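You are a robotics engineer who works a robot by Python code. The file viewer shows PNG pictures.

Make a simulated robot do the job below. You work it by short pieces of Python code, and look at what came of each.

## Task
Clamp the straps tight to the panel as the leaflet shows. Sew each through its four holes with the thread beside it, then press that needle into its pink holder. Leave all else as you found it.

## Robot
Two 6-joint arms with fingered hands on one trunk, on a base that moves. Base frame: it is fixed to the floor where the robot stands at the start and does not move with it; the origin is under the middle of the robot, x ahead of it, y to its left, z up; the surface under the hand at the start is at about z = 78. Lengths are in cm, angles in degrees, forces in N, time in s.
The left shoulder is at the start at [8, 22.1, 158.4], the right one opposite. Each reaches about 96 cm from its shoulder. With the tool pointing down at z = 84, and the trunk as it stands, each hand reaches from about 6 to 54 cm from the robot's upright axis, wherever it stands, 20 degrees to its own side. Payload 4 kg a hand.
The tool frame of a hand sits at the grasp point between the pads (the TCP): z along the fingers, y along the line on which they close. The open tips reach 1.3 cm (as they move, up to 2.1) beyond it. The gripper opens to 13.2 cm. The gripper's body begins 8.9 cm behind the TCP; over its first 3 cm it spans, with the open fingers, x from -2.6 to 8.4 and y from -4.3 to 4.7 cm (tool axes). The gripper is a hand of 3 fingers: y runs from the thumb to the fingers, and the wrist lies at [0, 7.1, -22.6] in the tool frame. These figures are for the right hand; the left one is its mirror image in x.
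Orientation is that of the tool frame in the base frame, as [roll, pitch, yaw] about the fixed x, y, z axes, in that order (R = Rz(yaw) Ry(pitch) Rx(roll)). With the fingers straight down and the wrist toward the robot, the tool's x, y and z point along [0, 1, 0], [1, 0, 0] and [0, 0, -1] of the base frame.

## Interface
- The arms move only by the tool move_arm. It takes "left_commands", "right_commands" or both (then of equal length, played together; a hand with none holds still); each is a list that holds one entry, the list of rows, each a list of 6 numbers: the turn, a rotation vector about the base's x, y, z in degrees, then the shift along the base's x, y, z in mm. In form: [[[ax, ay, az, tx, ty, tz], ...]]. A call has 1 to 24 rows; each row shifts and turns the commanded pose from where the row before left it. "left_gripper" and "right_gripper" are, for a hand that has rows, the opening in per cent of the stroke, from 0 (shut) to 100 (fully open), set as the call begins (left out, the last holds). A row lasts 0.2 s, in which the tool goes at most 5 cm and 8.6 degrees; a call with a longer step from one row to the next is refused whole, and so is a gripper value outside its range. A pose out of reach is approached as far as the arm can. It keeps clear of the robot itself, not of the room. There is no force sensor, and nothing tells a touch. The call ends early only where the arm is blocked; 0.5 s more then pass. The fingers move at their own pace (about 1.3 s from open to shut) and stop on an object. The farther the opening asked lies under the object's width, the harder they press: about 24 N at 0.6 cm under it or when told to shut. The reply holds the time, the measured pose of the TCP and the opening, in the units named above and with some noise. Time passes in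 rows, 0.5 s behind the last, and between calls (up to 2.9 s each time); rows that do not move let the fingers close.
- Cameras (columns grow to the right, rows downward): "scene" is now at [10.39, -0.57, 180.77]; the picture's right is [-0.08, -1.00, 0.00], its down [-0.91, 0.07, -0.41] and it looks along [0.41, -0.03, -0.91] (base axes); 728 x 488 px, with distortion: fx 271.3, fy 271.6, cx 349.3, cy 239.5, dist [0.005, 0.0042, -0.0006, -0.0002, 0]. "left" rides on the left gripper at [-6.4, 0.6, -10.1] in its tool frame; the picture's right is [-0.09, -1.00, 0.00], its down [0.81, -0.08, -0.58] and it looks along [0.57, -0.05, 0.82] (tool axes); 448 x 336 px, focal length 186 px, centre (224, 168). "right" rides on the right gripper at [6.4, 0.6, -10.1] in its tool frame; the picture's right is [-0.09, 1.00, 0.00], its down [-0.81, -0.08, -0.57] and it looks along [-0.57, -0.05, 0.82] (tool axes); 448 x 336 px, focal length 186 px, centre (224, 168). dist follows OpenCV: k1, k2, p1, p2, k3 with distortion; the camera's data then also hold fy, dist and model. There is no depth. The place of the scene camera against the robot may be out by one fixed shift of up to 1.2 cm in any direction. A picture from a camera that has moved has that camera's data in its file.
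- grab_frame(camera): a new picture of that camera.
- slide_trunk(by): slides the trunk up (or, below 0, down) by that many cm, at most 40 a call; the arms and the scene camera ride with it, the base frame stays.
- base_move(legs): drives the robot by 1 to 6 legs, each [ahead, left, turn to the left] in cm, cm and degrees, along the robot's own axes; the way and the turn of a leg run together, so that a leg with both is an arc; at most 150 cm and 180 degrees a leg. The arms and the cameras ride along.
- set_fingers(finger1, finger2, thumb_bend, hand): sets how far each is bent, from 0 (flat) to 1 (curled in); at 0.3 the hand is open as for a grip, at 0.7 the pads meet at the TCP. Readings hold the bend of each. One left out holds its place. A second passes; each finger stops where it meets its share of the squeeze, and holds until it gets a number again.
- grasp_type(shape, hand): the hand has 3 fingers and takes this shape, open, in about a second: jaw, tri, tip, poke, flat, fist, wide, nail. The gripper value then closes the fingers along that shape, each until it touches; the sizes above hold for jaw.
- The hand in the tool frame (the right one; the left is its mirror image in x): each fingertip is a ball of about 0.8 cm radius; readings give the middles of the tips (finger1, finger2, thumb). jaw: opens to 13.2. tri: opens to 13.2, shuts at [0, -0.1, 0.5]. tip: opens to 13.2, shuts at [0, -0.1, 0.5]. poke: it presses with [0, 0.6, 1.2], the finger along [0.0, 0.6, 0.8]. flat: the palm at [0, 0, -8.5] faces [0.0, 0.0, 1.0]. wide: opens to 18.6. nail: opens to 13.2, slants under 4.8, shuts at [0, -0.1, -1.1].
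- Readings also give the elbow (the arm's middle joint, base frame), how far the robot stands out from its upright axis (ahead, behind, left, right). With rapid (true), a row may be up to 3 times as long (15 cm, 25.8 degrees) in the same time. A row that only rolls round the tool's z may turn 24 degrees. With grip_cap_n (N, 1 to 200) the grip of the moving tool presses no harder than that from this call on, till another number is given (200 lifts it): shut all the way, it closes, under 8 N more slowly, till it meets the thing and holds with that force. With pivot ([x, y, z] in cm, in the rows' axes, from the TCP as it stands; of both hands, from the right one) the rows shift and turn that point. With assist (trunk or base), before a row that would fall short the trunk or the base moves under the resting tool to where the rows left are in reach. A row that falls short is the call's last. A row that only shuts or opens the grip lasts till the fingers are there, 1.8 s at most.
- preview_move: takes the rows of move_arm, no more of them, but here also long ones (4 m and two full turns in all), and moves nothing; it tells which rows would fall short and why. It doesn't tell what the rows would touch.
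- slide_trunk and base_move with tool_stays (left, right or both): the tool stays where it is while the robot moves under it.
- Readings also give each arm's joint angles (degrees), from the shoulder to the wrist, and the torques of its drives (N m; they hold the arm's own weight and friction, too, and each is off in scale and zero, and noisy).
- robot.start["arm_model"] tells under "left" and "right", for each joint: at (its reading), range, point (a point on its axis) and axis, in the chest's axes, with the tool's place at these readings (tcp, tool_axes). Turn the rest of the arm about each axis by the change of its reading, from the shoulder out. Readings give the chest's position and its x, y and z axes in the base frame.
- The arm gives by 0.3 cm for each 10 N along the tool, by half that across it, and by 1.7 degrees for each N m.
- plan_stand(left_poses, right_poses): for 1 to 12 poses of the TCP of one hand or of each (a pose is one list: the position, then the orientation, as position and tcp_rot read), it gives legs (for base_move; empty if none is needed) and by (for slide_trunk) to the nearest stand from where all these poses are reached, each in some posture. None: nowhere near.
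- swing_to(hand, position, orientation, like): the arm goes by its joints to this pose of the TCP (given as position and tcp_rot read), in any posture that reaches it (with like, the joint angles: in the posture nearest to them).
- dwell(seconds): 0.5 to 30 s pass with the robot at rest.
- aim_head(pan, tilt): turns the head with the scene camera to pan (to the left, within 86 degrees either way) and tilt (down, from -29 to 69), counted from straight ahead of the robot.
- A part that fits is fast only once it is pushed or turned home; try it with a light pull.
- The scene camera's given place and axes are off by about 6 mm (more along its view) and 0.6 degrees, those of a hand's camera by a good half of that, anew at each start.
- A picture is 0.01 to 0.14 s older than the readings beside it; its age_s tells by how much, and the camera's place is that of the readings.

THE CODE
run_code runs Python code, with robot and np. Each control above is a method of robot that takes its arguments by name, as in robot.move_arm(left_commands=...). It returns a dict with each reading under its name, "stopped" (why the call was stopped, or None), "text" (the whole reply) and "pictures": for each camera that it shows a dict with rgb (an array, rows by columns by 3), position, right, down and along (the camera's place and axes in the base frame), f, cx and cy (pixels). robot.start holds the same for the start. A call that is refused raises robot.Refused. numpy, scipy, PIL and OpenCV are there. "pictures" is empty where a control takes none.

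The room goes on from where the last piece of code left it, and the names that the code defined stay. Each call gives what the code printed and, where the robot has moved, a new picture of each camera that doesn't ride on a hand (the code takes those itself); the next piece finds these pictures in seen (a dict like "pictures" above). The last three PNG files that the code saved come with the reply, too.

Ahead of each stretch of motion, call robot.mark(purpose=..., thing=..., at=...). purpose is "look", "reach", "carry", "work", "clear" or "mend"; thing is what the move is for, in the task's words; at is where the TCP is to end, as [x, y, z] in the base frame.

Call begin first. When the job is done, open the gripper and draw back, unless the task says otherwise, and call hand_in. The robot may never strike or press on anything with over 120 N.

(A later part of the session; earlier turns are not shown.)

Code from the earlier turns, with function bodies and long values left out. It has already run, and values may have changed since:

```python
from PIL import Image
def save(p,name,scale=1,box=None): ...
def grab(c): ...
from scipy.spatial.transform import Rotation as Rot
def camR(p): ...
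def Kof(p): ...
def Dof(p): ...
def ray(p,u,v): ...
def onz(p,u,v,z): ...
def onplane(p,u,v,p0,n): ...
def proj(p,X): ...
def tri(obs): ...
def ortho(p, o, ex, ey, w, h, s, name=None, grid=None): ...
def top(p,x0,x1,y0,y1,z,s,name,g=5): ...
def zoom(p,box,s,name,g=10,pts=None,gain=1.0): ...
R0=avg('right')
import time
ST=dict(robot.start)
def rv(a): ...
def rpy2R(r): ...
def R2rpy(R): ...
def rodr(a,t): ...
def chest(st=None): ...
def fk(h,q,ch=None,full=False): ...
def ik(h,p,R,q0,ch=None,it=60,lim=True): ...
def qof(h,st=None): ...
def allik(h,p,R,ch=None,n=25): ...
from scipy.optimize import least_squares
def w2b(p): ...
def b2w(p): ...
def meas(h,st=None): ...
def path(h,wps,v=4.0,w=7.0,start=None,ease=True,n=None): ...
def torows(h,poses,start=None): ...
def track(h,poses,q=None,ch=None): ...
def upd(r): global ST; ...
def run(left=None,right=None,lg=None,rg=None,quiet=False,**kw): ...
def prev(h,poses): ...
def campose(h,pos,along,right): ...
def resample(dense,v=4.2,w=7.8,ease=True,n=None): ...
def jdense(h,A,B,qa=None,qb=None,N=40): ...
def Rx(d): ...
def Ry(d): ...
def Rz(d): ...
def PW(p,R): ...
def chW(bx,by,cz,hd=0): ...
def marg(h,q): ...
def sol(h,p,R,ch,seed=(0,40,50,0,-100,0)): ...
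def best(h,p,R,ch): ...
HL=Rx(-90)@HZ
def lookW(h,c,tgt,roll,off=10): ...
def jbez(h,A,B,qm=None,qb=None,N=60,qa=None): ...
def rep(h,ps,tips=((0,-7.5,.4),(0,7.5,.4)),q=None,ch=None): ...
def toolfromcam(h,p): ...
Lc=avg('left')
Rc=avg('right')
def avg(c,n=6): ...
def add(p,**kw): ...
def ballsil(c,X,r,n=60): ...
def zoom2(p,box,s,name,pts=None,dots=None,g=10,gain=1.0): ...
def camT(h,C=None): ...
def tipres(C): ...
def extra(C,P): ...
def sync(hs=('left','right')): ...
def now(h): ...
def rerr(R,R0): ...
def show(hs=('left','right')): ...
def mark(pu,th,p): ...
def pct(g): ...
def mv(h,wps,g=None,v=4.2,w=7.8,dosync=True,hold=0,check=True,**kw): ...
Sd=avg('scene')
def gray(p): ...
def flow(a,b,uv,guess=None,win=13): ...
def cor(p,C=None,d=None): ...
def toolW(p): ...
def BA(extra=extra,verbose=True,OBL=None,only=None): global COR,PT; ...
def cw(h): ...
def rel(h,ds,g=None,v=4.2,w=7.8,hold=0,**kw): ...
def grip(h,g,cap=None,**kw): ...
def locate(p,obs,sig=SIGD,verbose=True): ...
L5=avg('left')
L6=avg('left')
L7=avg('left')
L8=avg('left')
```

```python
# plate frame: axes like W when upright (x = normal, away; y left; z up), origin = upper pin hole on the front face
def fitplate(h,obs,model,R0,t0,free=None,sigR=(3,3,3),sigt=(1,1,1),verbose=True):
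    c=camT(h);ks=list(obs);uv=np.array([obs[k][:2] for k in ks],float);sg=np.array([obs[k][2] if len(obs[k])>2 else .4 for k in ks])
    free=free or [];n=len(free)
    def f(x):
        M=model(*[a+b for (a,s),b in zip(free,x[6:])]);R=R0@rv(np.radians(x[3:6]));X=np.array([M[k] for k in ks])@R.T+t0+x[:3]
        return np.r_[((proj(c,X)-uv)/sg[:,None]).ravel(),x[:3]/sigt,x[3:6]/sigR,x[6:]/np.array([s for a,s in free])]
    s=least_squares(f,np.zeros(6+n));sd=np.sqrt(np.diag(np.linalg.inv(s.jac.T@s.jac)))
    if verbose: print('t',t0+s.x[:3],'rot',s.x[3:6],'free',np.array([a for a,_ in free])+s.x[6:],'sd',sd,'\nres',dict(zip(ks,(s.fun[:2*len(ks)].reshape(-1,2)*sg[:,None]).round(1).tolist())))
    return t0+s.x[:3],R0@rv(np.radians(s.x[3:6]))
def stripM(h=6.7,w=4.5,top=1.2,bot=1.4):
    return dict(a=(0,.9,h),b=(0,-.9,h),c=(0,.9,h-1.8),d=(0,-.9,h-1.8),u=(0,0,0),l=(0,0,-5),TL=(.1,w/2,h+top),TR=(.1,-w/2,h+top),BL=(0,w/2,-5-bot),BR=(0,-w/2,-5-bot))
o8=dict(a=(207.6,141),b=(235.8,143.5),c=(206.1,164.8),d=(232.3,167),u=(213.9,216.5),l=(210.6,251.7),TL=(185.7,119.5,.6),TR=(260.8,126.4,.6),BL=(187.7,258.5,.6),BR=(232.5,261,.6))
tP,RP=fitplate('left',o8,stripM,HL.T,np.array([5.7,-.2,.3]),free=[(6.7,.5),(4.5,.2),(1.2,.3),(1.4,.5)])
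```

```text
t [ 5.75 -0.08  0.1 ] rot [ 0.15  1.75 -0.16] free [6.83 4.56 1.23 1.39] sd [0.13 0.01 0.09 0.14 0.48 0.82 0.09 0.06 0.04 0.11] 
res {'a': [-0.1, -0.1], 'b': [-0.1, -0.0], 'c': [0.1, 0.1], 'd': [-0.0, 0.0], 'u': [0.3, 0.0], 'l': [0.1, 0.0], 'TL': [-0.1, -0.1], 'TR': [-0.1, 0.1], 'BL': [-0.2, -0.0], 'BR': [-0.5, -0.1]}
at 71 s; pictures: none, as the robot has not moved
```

```python
def toolfor(pu,tP,RP,Rp=np.eye(3)):
    R=Rp@RP.T;return np.array(pu,float)-R@tP,R
def smooth(h,wps,r=3.0,v=4.2,w=7.8):
    """rounded corners through W waypoints"""
    P=[cw(h)]+[(np.array(p,float),R) for p,R in wps];d=[P[0]]
    def lerp(a,b,f): return (a[0]+f*(b[0]-a[0]),rv(f*Rot.from_matrix(b[1]@a[1].T).as_rotvec())@a[1])
    for i in range(1,len(P)-1):
        a,b,c=P[i-1],P[i],P[i+1]
        fa=min(r/max(np.linalg.norm(b[0]-a[0]),1e-3),.45);fc=min(r/max(np.linalg.norm(c[0]-b[0]),1e-3),.45)
        A=lerp(b,a,fa);C=lerp(b,c,fc)
        for s in np.linspace(0,1,9): d.append(lerp(lerp(A,b,s),lerp(b,C,s),s))
    d.append(P[-1])
    return resample([PW(*x) for x in d],v=v,w=w)
def go(h,wps,g=None,r=3.0,v=4.2,w=7.8,dry=False,**kw):
    ps=smooth(h,wps,r,v,w);Q,E=track(h,ps)
    dq=np.abs(np.diff(np.vstack([qof(h),Q]),axis=0)).max()
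    if dry: rep(h,ps);return ps
    assert E.max()<0.3 and dq<35,(Q,E)
    return run(**{h:ps,('lg' if h=='left' else 'rg'):None if g is None else pct(g)},**kw)
PL=np.array([65.4,-6.70,92.53]);PR=np.array([65.38,-18.68,92.53])
p,R=toolfor(PL+[-1.2,0,0],tP,RP);print(p)
mark('carry','first backing strip',p)
r=go('left',[((58,31,101.5),R),((57.5,8,101.5),R),((60,-5,p[2]+.5),R),(p,R)],v=3.5)
L9=avg('left');R9=avg('right');S9=avg('scene')
KP=[k for k in PT if k[0] in 'LRJh']
zoom2(L9,(130,90,420,300),4.5,'a.png',pts=[PT[k] for k in KP],gain=1.3)
zoom2(R9,(190,70,310,200),8,'b.png',pts=[PT[k] for k in KP],gain=1.4)
```

```text
[63.93 -6.61 98.28]
t 74.3
left W [63.89 -6.54 98.29] err [-0.03  0.07  0.01] rot err [-0.4  -0.13  0.17] gap 4.18 q [-22.6  -3.8 124.3  34.4 -33.1  59.9]
at 75 s; pictures: scene, a.png, b.png
```

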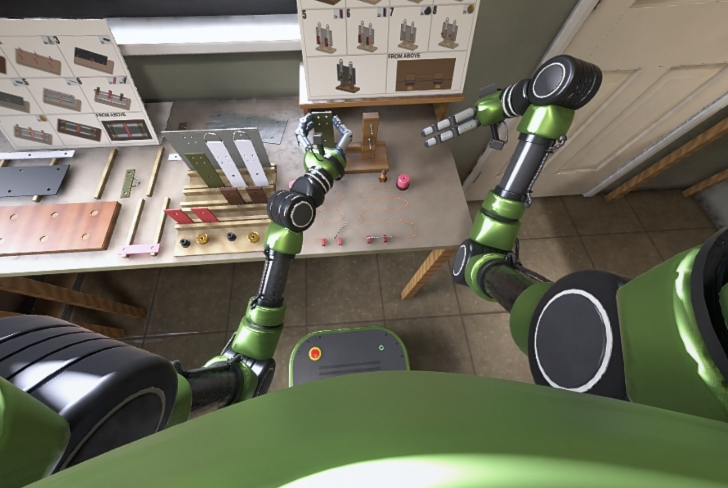

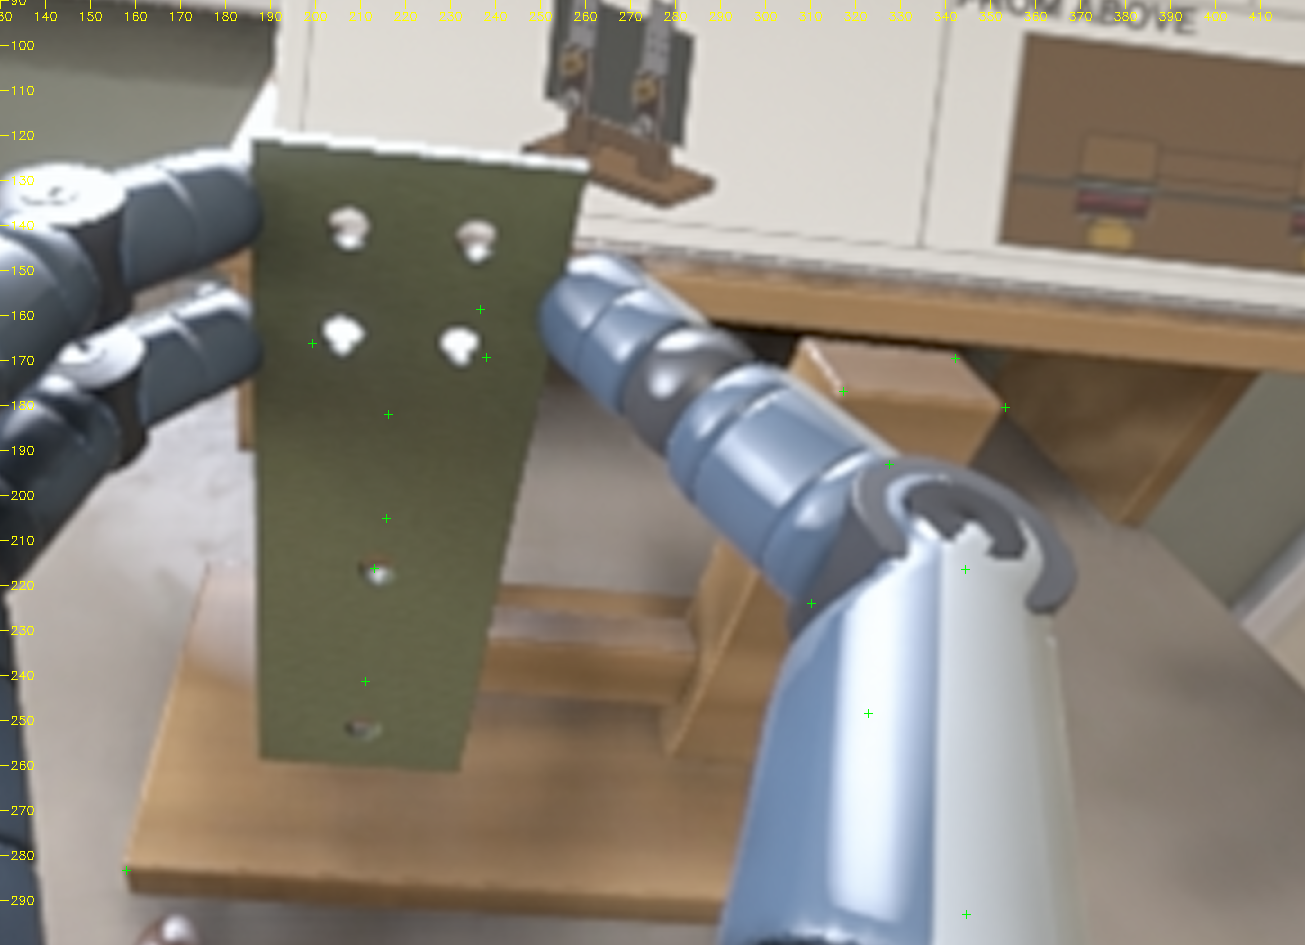

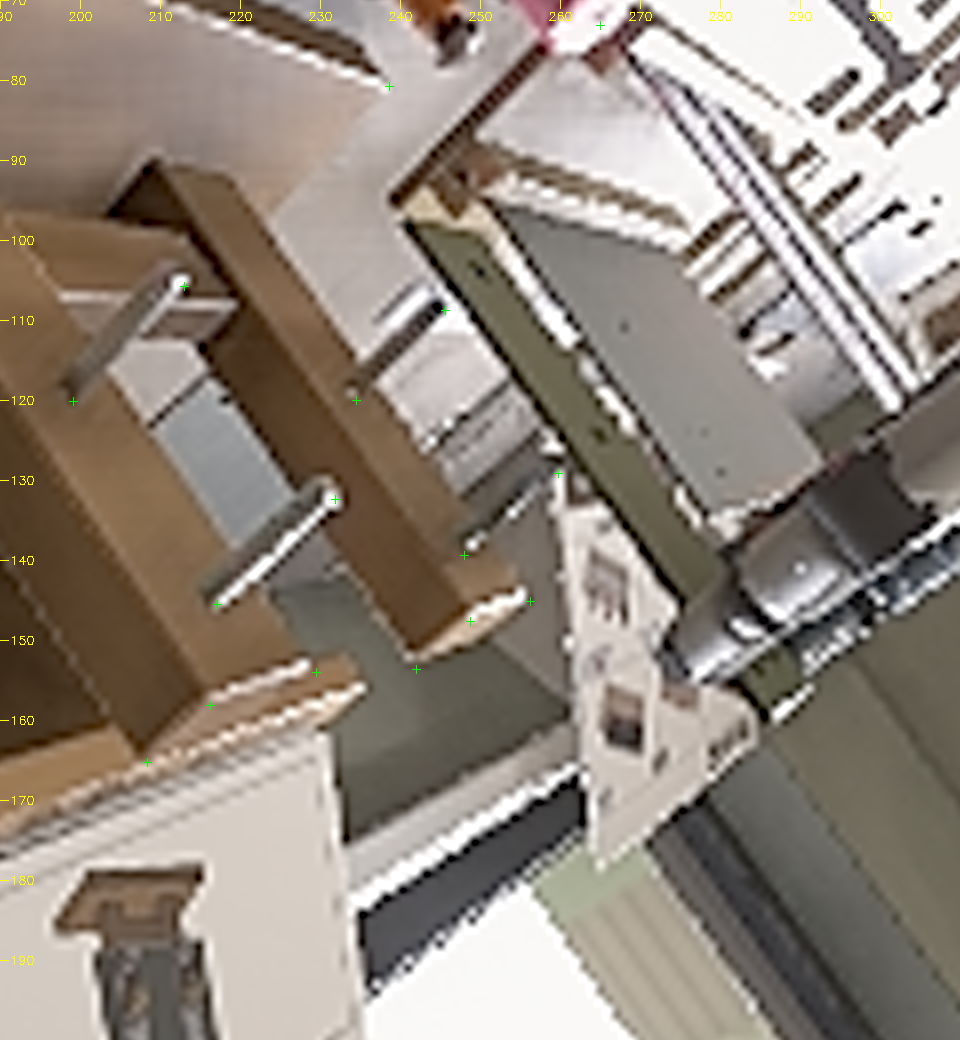

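```python
zoom(S9,(295,95,395,180),10,'a.png',gain=1.3)
zoom(L9,(260,150,370,270),9,'b.png',gain=1.1)
zoom(R9,(228,90,298,165),14,'c.png',gain=1.5)
```

```text
at 75 s; pictures: a.png, b.png, c.png
```

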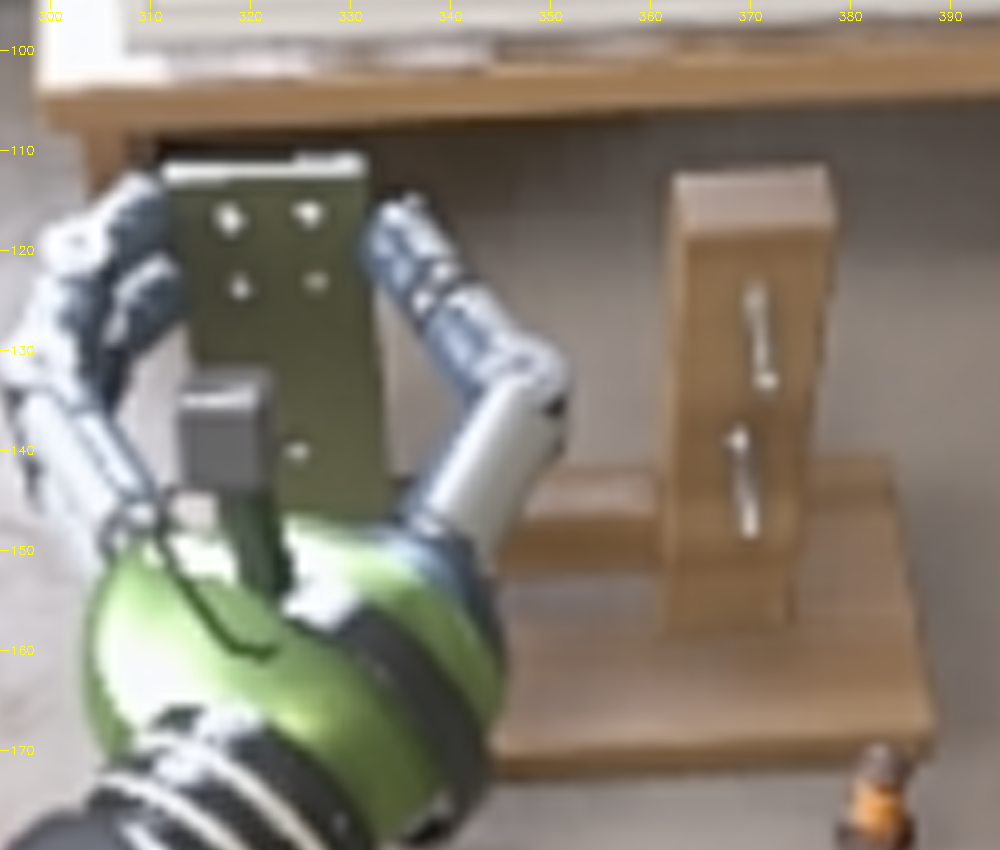

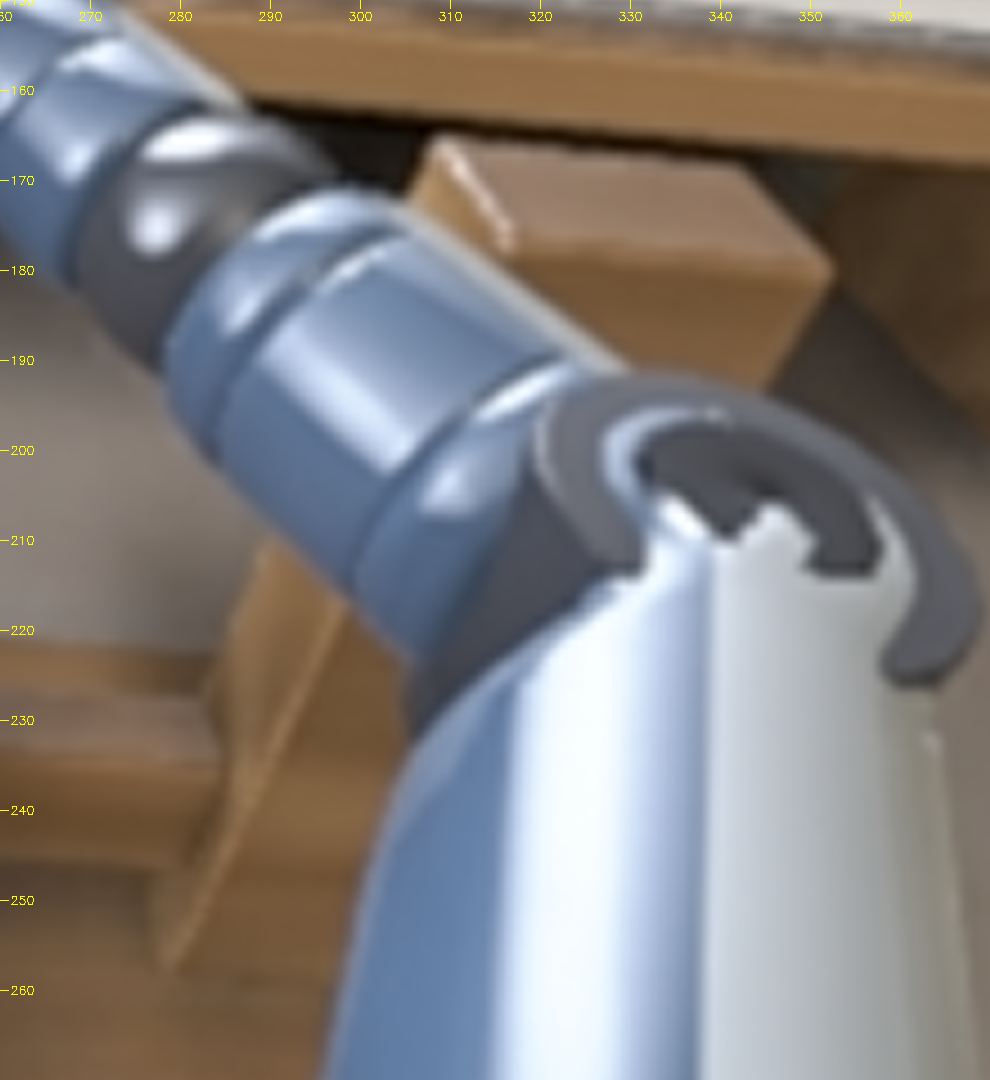

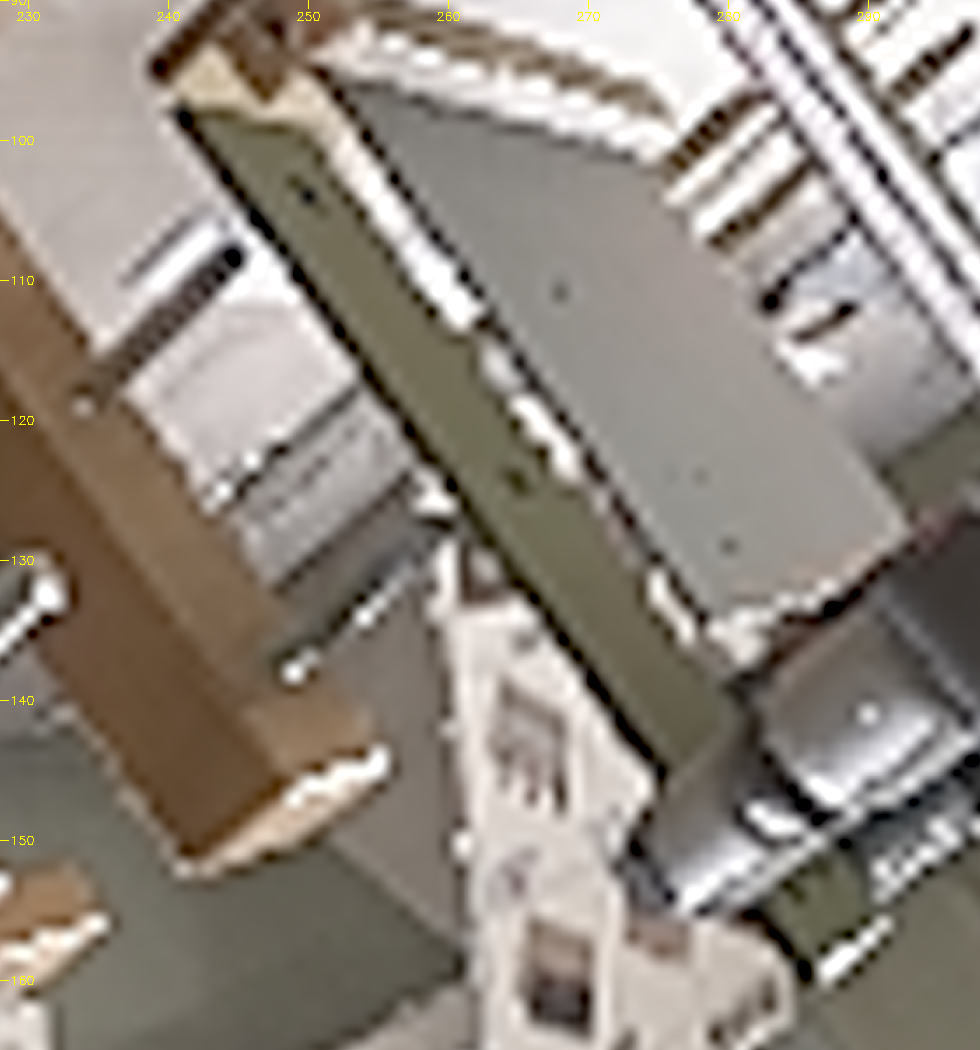

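```python
add(L9,RpFL=(317.5,178),RpFR=(353,179.8),RpBR=(342,168.2),RpBL=(308.3,165),JFL=(157.7,283.7),RpF0=(279,258),JBL=(176,215),
    s9a=(207.4,140.6),s9b=(235.8,143.3),s9c=(206.1,164.5),s9d=(232.1,166.8),s9u=(213.7,216.5),s9l=(210.5,251.7),s9BR=(232.3,261.2),s9BL=(187.7,258.5),s9TL=(185.9,119.5),s9TR=(260.6,126.4))
add(Sd,RpBL=(362.4,112.3),RpF0=(361.7,158.2),JBL=(308.3,144))
add(Lc,RpBL=(416,110,.7),RpF0=(381.3,173.5))
add(Rc,RpF0=(181.3,83.3,.7))
add(R9,LlT=(245,107.8,.7),LlB=(234.3,119,.7),RuT=(231.2,131.7),RuB=(216.3,144.6),RlT=(212.7,105),RlB=(198.7,119.2),LuB=(247.8,137.8,.8),LpFL=(255.8,144.4),LpFR=(248.3,146.7),LpBR=(241.5,153),RpFL=(229.3,152.8),RpFR=(215.8,157.6),RpBR=(208,164.3),JFL=(238.3,80),
    s9u=(264.6,123.9,.6),s9l=(249.5,103.3,.6),s9BR=(241.5,97,.7),s9TR=(286.3,159.8,.7),s9TL=(291.8,155.8,.7))
add(S9,s9a=(318,116.7),s9b=(325.9,116.2),s9c=(319,123.6),s9d=(326.6,123),s9u=(324.7,140),s9TL=(311.3,112.2),s9TR=(331.5,111.3),RuT=(371.6,133),RlT=(370,147.6),RpFL=(363.3,118.2),RpFR=(379,117.4),RpBR=(378,111.4),RpBL=(362.4,112.3),JFR=(388.5,167.8),RpF0=(361.7,158.2))
def jigres(P):
    r=[]
    for s in 'LR':
        r+=list(P[s+'uT'][1:]-P[s+'uB'][1:])+list(P[s+'lT'][1:]-P[s+'lB'][1:])+list(P[s+'uT'][:2]-P[s+'lT'][:2])+[P[s+'uB'][0]-P[s+'lB'][0],P[s+'uT'][2]-P[s+'lT'][2]-5]
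        r+=[(P[s+'pFL'][1]+P[s+'pFR'][1])/2-P[s+'uB'][1],P[s+'pFL'][2]-P[s+'pFR'][2],P[s+'pFR'][2]-P[s+'pBR'][2],P[s+'pFL'][0]-P[s+'pFR'][0]]
    r+=[P['LuT'][2]-P['RuT'][2],P['LpFL'][2]-P['RpFL'][2],P['LuT'][1]-P['RuT'][1]-12,(P['LuB'][0]-P['LuT'][0])-(P['RuB'][0]-P['RuT'][0])]
    return np.array(r)/0.03
def extra(C,P):
    t=tipres(C);return np.r_[(t['left']-t['right'])/0.5,(t['left']+t['right'])/2/1.5,jigres(P)]
t0=time.time();BA(extra,only=('s9','L','R'));print(time.time()-t0)
t,R=toolW(L9);print('via hand fit: u',t+R@tP,'l',t+R@(tP+RP@[0,0,-5]),rerr(R@RP,np.eye(3)))
```

```text
scene [-0.68  0.19 -0.4   0.31  0.17  0.15] +- [0.28 0.31 0.17 0.22 0.19 0.15]
left [ 0.31  0.07 -0.22 -0.09  0.11 -0.1 ] +- [0.07 0.06 0.07 0.18 0.16 0.11]
right [ 0.18  0.38 -0.52 -0.4  -0.14 -0.13] +- [0.07 0.07 0.07 0.17 0.17 0.13]
rms 0.4987986078229526
left [ 0.02 -0.   -0.06  0.05  0.12  0.04]
scene [-0.   -0.01 -0.01 -0.06 -0.02 -0.02]
right [ 0.01 -0.01  0.01 -0.01  0.   -0.02]
right [ 0.01  0.04  0.    0.02  0.05 -0.14]
scene [-0.   -0.    0.01 -0.01 -0.05 -0.07]
left [-0.   -0.03  0.01 -0.01  0.04 -0.05]
left [ 0.03  0.03  0.08 -0.08  0.   -0.03]
scene [ 0.01  0.   -0.    0.01  0.02  0.02]
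left [-0.11 -0.   -0.08  0.   -0.16  0.09]
left [ 0.01 -0.04 -0.03 -0.    0.06 -0.05]
right [ 0.01  0.01  0.07  0.08 -0.06 -0.02]
scene [-0.01  0.01  0.    0.05  0.01  0.04]
LlB [68.76 -6.71 87.5 ] +- [0.07 0.07 0.07] []
LlT [65.43 -6.7  87.5 ] +- [0.07 0.07 0.07] [('r', [1.7, 0.8])]
LpBR [70.88 -8.67 94.39] +- [0.07 0.07 0.07] []
LpFL [68.83 -4.81 94.38] +- [0.08 0.09 0.06] []
LpFR [68.83 -8.65 94.38] +- [0.08 0.09 0.07] []
LuB [68.76 -6.72 92.52] +- [0.07 0.07 0.07] [('l', [0.4, 1.0])]
LuT [65.44 -6.71 92.51] +- [0.07 0.07 0.06] [('r', [1.0, 0.6])]
RlB [ 68.74 -18.69  87.48] +- [0.06 0.08 0.07] []
RlT [ 65.4  -18.69  87.5 ] +- [0.06 0.07 0.06] []
RpBL [ 70.78 -16.68  94.43] +- [0.15 0.11 0.11] []
RpBR [ 70.79 -20.6   94.38] +- [0.07 0.08 0.06] []
RpF0 [ 68.72 -16.87  79.87] +- [0.1  0.09 0.11] []
RpFL [ 68.75 -16.83  94.37] +- [0.06 0.08 0.06] [('l', [-0.5, -1.3])]
RpFR [ 68.77 -20.68  94.37] +- [0.06 0.08 0.06] []
RuB [ 68.72 -18.72  92.49] +- [0.06 0.07 0.06] [('r', [0.6, 0.8])]
RuT [ 65.39 -18.71  92.51] +- [0.06 0.07 0.06] []
s9BR [64.1  -9.05 86.19] +- [0.1  0.09 0.14] []
s9TL [ 64.2   -4.41 100.56] +- [0.15 0.08 0.09] []
s9TR [ 64.24  -8.91 100.59] +- [0.12 0.08 0.08] []
s9a [64.3  -5.75 99.28] +- [0.4  0.08 0.21] []
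s9b [64.35 -7.58 99.26] +- [0.37 0.09 0.2 ] []
s9c [63.82 -5.78 97.77] +- [0.62 0.08 0.42] []
s9d [64.16 -7.56 97.56] +- [0.52 0.1  0.35] []
s9l [64.22 -6.73 87.4 ] +- [0.1  0.09 0.13] []
s9u [64.17 -6.67 92.48] +- [0.11 0.08 0.11] []
23.91871213912964
via hand fit: u [64.18 -6.72 92.51] l [64.19 -6.75 87.51] [-0.4  -0.06  0.11]
at 75 s; pictures: none, as the robot has not moved
```

```python
def about(h,tloc,dp,drot=(0,0,0),base=None):
    p,R=base or cw(h);piv=p+R@tloc;dR=rv(np.radians(drot));R2=dR@R
    return piv+np.array(dp,float)-R2@tloc,R2
a=about('left',tP,(0.4,0.01,0.0),(0.35,0,0));b=(a[0]+[1.8,0,0],a[1])
mark('carry','first backing strip',b[0]+[2.1,0,0])
r=mv('left',[a,b],v=0.45,dosync=False)
L10=avg('left');R10=avg('right')
Image.fromarray(np.hstack([zoom(L10,(160,105,290,275),5,None,gain=1.3),zoom(R10,(210,85,295,170),10,None,gain=1.4)])).save('a.png')
```

```text
t 76.2
left W [66.11 -6.72 98.19] err [-0.02 -0.08 -0.09] rot err [-0.17  0.06  0.03] gap 4.18 q [-21.2  -0.7 121.2  36.1 -34.3  58.2]
at 76 s; pictures: scene, a.png
```

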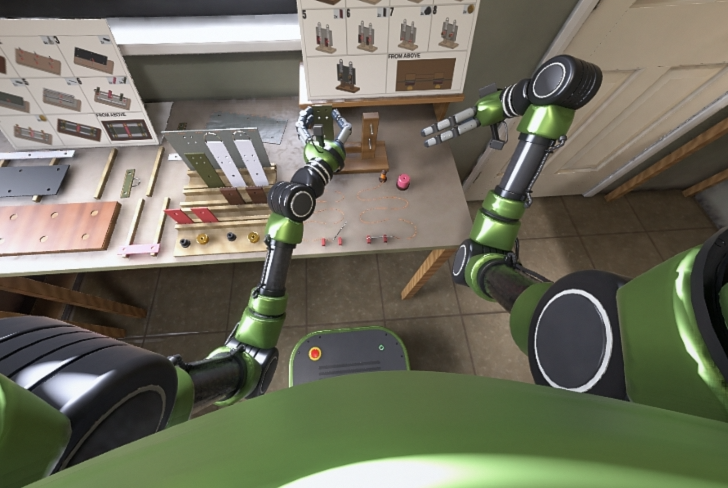

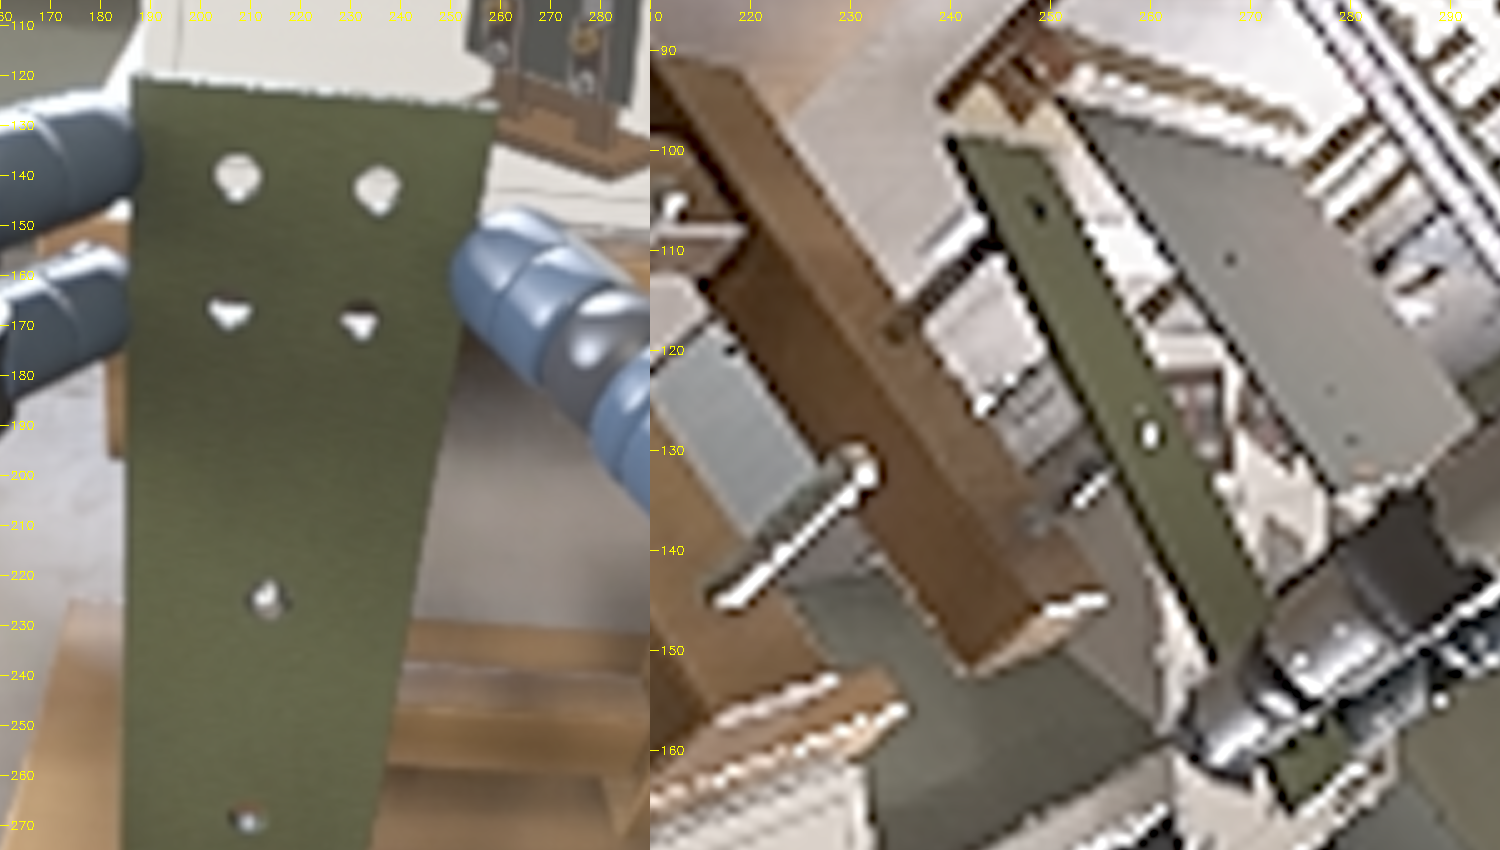

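```python
S10=avg('scene')
Image.fromarray(np.vstack([np.hstack([zoom(L10,(198,210,228,240),16,None,5,gain=1.2),zoom(L10,(195,255,225,285),16,None,5,gain=1.2),zoom(L9,(198,202,228,232),16,None,5,gain=1.2)]),
 np.hstack([zoom(R10,(245,113,275,143),16,None,5,gain=1.3),zoom(S10,(310,120,340,150),16,None,5,gain=1.2),zoom(R0,(200,125,245,170),480/45,None,5)[:480,:480]])])).save('a.png')
zoom(L10,(130,105,400,320),4.5,'b.png',gain=1.2)
```

```text
at 79 s; pictures: a.png, b.png
```

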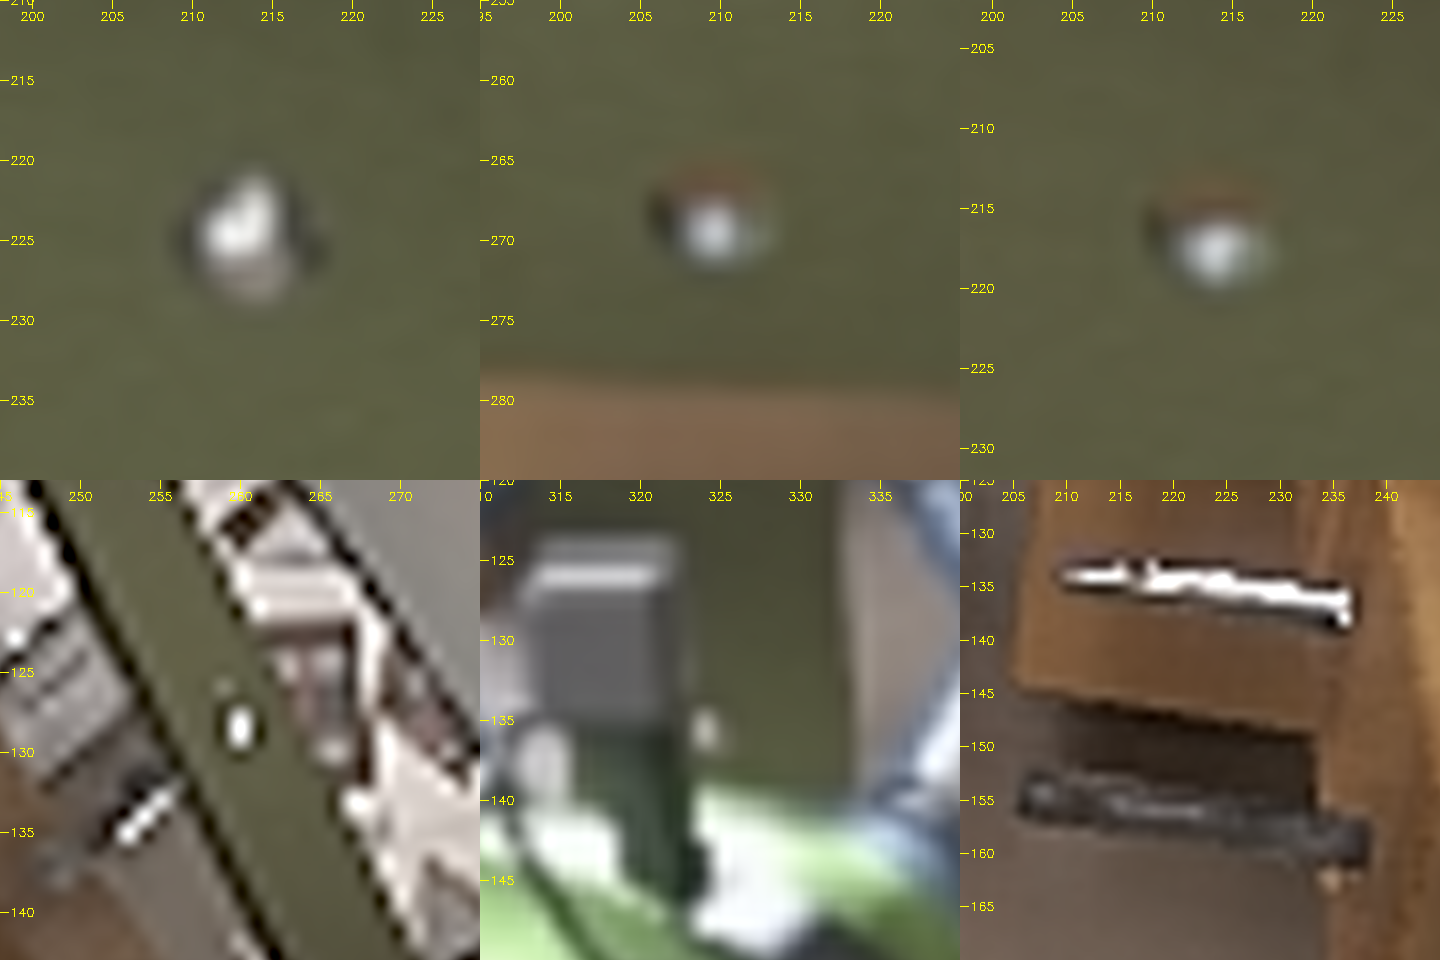

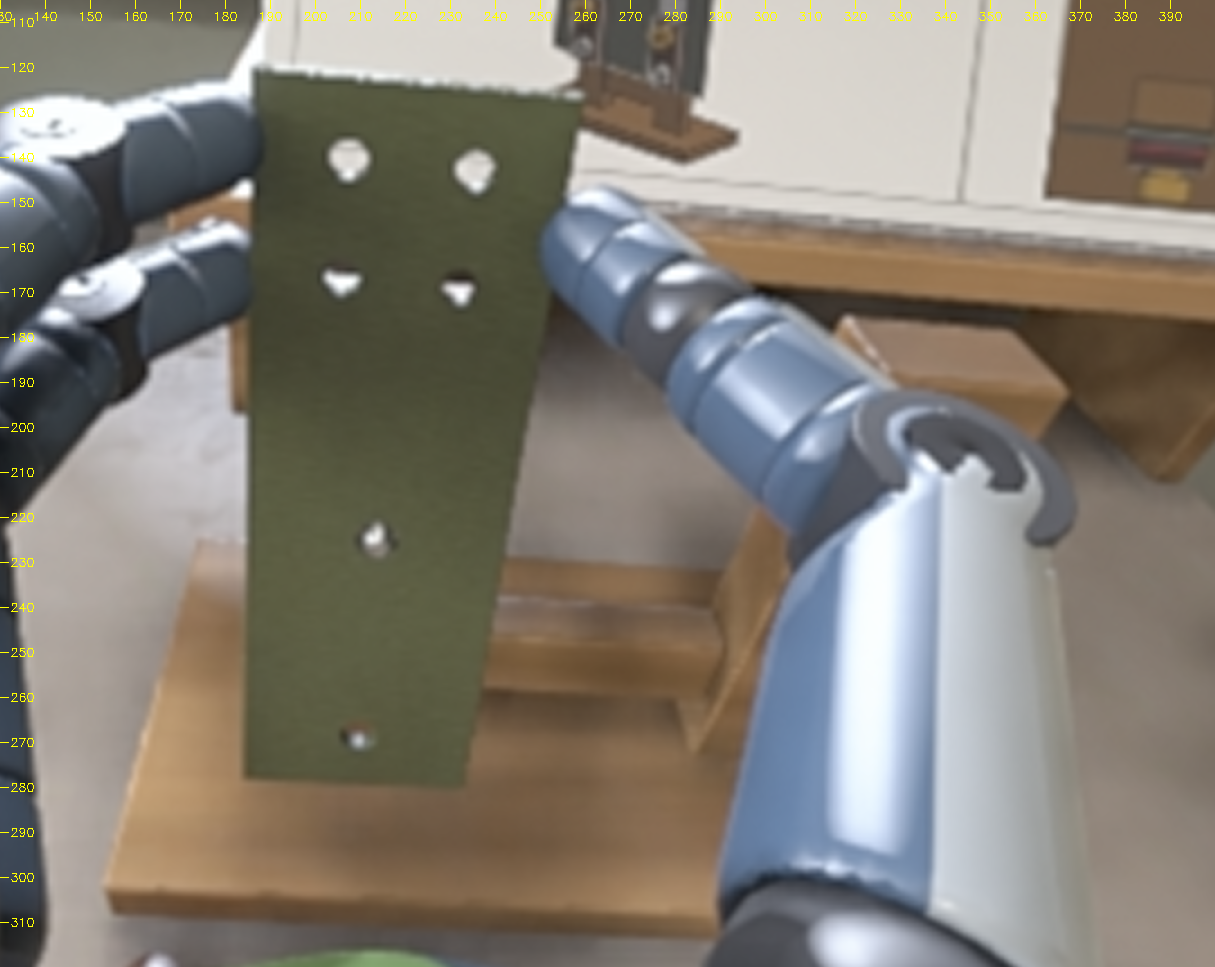

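```python
SM=lambda: stripM(6.82,4.55,1.22,1.39)
o10=dict(a=(207.5,140.4),b=(235.6,143),c=(206,166.3),d=(232.1,168.5),u=(213.3,225,.6),l=(209.6,268.6),TL=(186.3,118.9,.8),TR=(259.8,125.5,.8),BL=(184.3,277.7,.6),BR=(233,280.3,.6))
tP2,RP2=fitplate('left',o10,SM,HL.T,np.array([5.7,-.2,.3]),sigR=(10,20,10),sigt=(1,1,2))
locate(L10,{'RpFL':(327.5,188.7),'RpFR':(367,191.7),'RpBR':(354,178),'RpBL':(317.5,175),'JFL':(153.3,302.7),'RpF0':(284,272.5),'JBL':(173.7,225.2)})
t,R=toolW(L10);print(t,'u',t+R@tP2,'l',t+R@(tP2+RP2@[0,0,-5]),rerr(R@RP2,np.eye(3)))
print(ST['left_fingertips'],ST['left_joint torques'])
```

```text
t [ 5.67 -0.06 -0.87] rot [ 0.07 10.74 -0.46] free [] sd [0.04 0.01 0.05 0.17 0.37 0.92] 
res {'a': [-0.0, 0.1], 'b': [-0.1, 0.0], 'c': [-0.1, -0.1], 'd': [0.2, -0.1], 'u': [0.4, 0.1], 'l': [0.0, 0.0], 'TL': [0.0, -0.2], 'TR': [-0.2, 0.2], 'BL': [-0.3, -0.1], 'BR': [-0.0, -0.1]}
locate [-0.05  0.07 -0.04 -0.05  0.11  0.1 ] res px [-0.2 -0.1  0.4 -0.1  0.   0.4 -0.7 -0.  -0.1  0.1  0.3 -0.4 -0.1  0.4]
[66.06 -6.65 98.16] u [65.35 -6.72 92.47] l [64.55 -6.72 87.53] [ 0.03  9.17 -0.17]
[[-1.21, 2.93, 0.5], [1.2, 2.83, 0.55], [0.01, -2.92, 0.2]] [-0.57, 9.96, -0.64, 10.72, 0.21, 1.51, -0.62]
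at 79 s; pictures: none, as the robot has not moved
```

```python
tP,RP=tP2,RP2
a=about('left',tP,(-0.03,0,-0.07),(0,-9.0,0))
mid=about('left',tP,(-0.05,0,-0.06),(0,-4.5,0))
mark('mend','first backing strip',a[0])
r=mv('left',[mid,a],v=0.5,w=2,dosync=False,grip_cap_n=24)
L11=avg('left');R11=avg('right');print(ST['left_fingertips'])
Image.fromarray(np.hstack([zoom(L11,(160,105,290,285),5,None,gain=1.3),zoom(R11,(210,85,300,175),10,None,gain=1.4)])).save('a.png')
```

```text
t 81.1
left W [65.22 -6.5  98.31] err [0.03 0.14 0.07] rot err [-0.37 -0.08  0.2 ] gap 4.14 q [-21.5  -3.4 117.8  53.2 -24.4  35.5]
[[-1.23, 2.8, 0.57], [1.21, 2.61, 0.52], [0.01, -2.92, 0.2]]
at 81 s; pictures: scene, a.png
```

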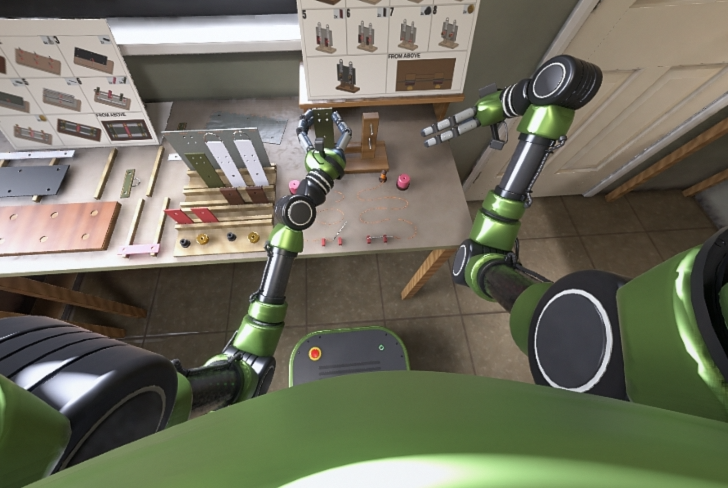

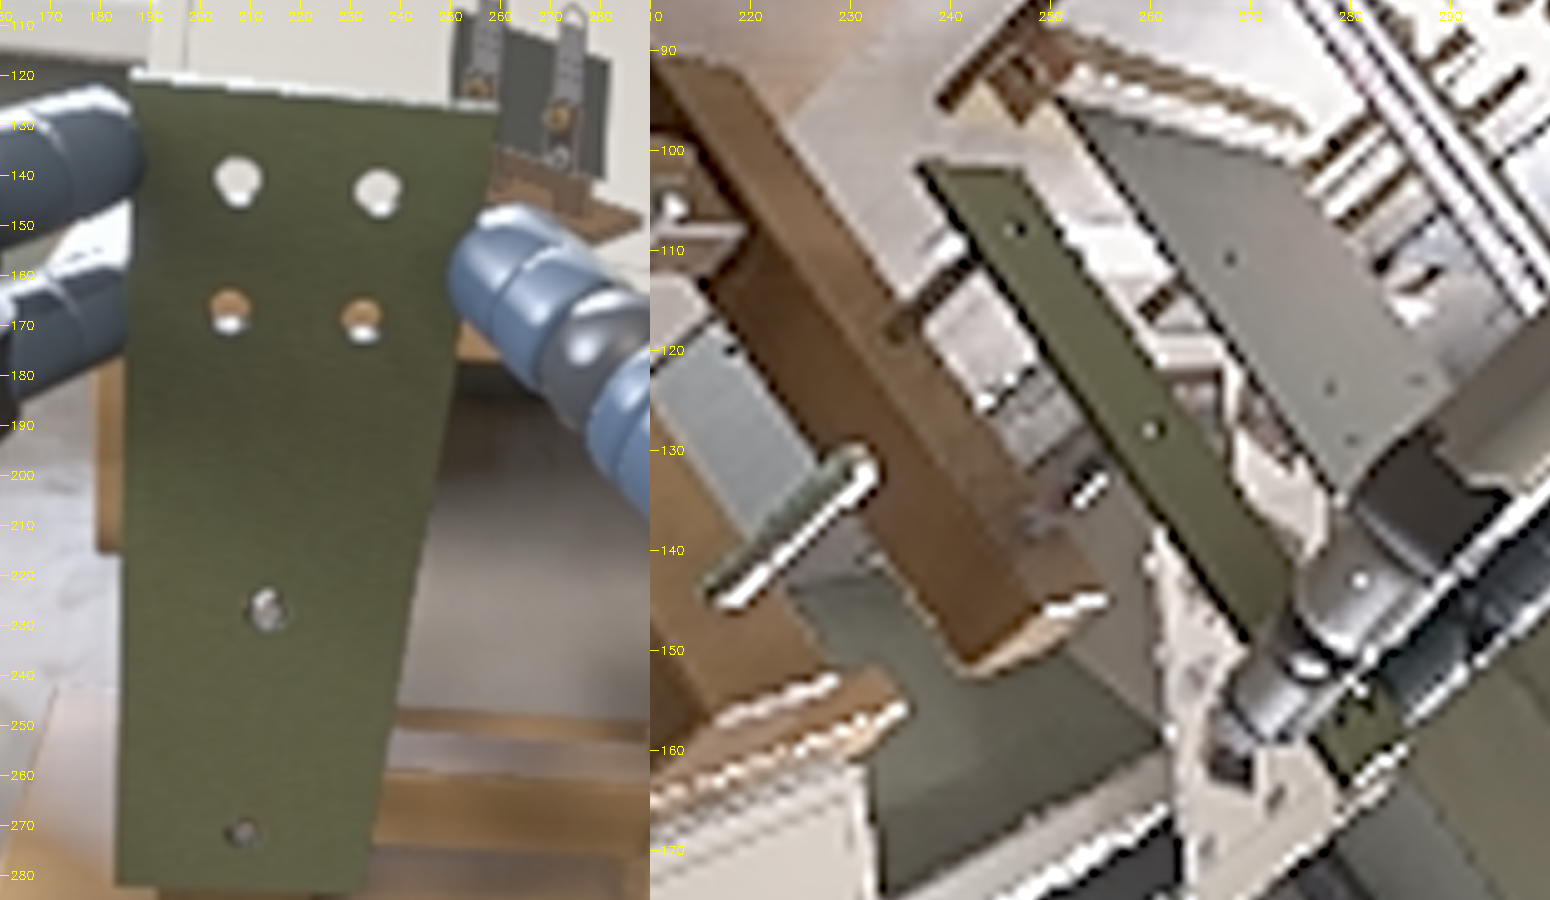

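```python
Image.fromarray(np.hstack([zoom(L11,(201,215,225,239),24,None,2,gain=1.3),zoom(L11,(197,259,221,283),24,None,2,gain=1.5)])).save('a.png')
zoom(L11,(130,105,400,336),4.5,'b.png',gain=1.2)
```

```text
at 81 s; pictures: a.png, b.png
```

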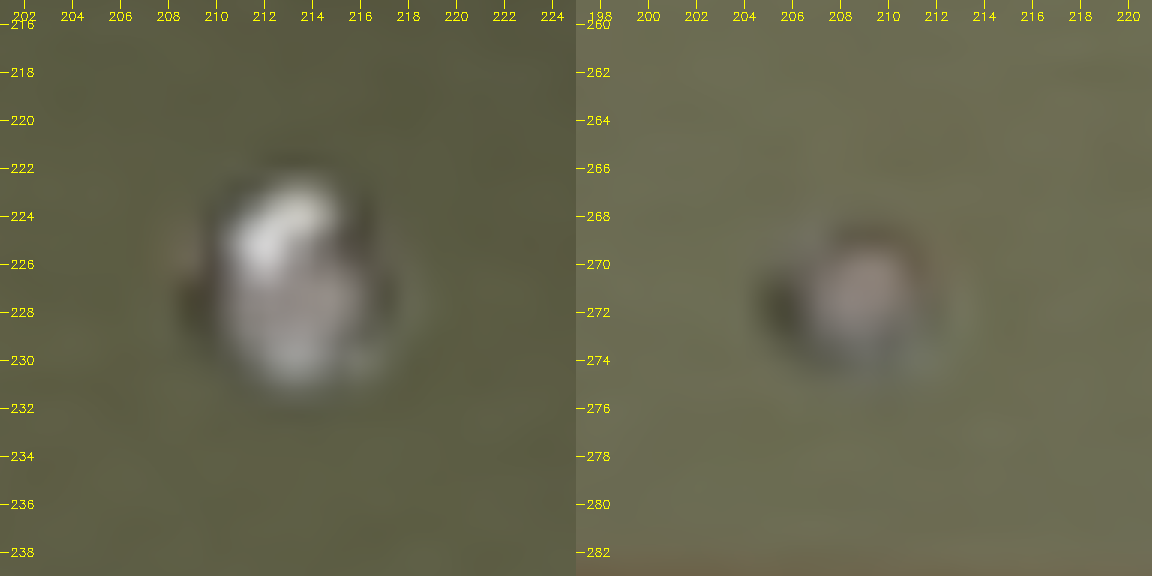

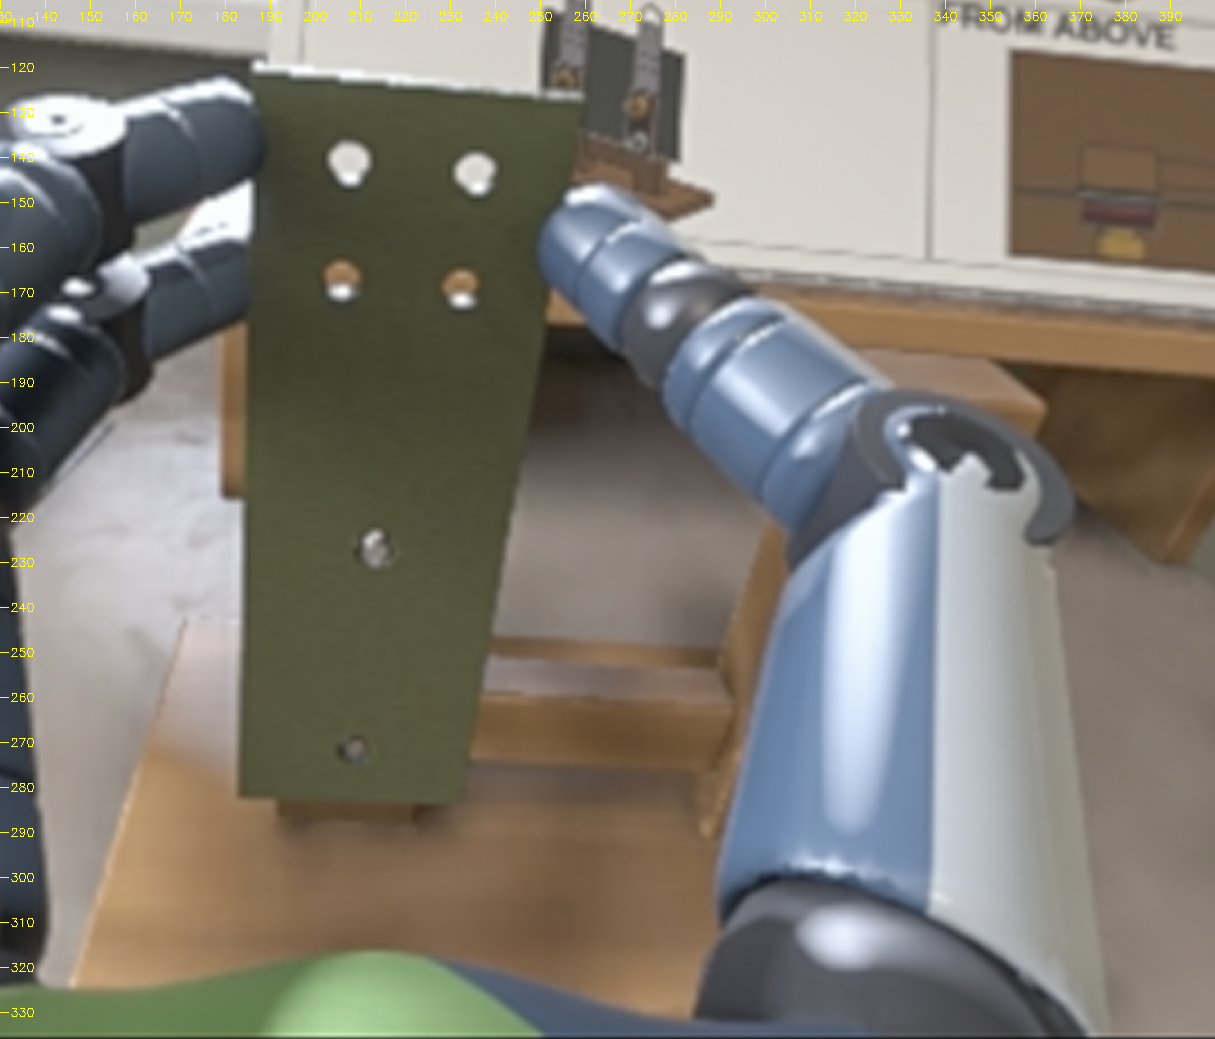

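```python
o11=dict(a=(207.6,140.9),b=(235.6,143.3),c=(205.8,167.3),d=(232.4,169.2),l=(208.8,271.5,.8),TL=(186.3,119,.8),TR=(259.8,125.7,.8),BL=(183,282,.6),BR=(232.7,283.8,.8))
tP,RP=fitplate('left',o11,SM,HL.T,np.array([5.7,-.2,.3]),sigR=(10,20,10),sigt=(1,1,2))
print(proj(camT('left'),tP))
a=about('left',tP,(0,0,-0.12),(0,-1.0,0));b=(a[0]+[0.5,0,0],a[1])
mark('carry','first backing strip',b[0])
ps=path('left',[PW(*a)],n=1)+[PW(*a)]+path('left',[PW(*b)],start=PW(*a),n=3)
r=run(left=ps)
L12=avg('left');R12=avg('right');print(ST['left_fingertips'])
Image.fromarray(np.hstack([zoom(L12,(160,115,290,295),5,None,gain=1.3),zoom(R12,(210,85,300,175),10,None,gain=1.4)])).save('a.png')
```

```text
t [ 5.62 -0.05 -1.09] rot [ 0.39 11.94  0.91] free [] sd [0.04 0.02 0.05 0.22 0.4  1.03] 
res {'a': [-0.1, 0.1], 'b': [0.1, 0.1], 'c': [-0.0, -0.2], 'd': [0.0, -0.1], 'l': [0.3, 0.6], 'TL': [-0.1, -0.0], 'TR': [-0.0, 0.3], 'BL': [-0.1, -0.1], 'BR': [0.1, -0.3]}
[213.45 227.18]
t 82.6
left W [65.55 -6.57 98.28] err [-0.04  0.06  0.15] rot err [-0.4  -0.04  0.05] gap 4.1 q [-21.2  -3.  116.6  56.6 -23.8  31.6]
[[-1.23, 2.8, 0.57], [1.21, 2.61, 0.52], [0.01, -2.92, 0.2]]
at 83 s; pictures: scene, a.png
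```

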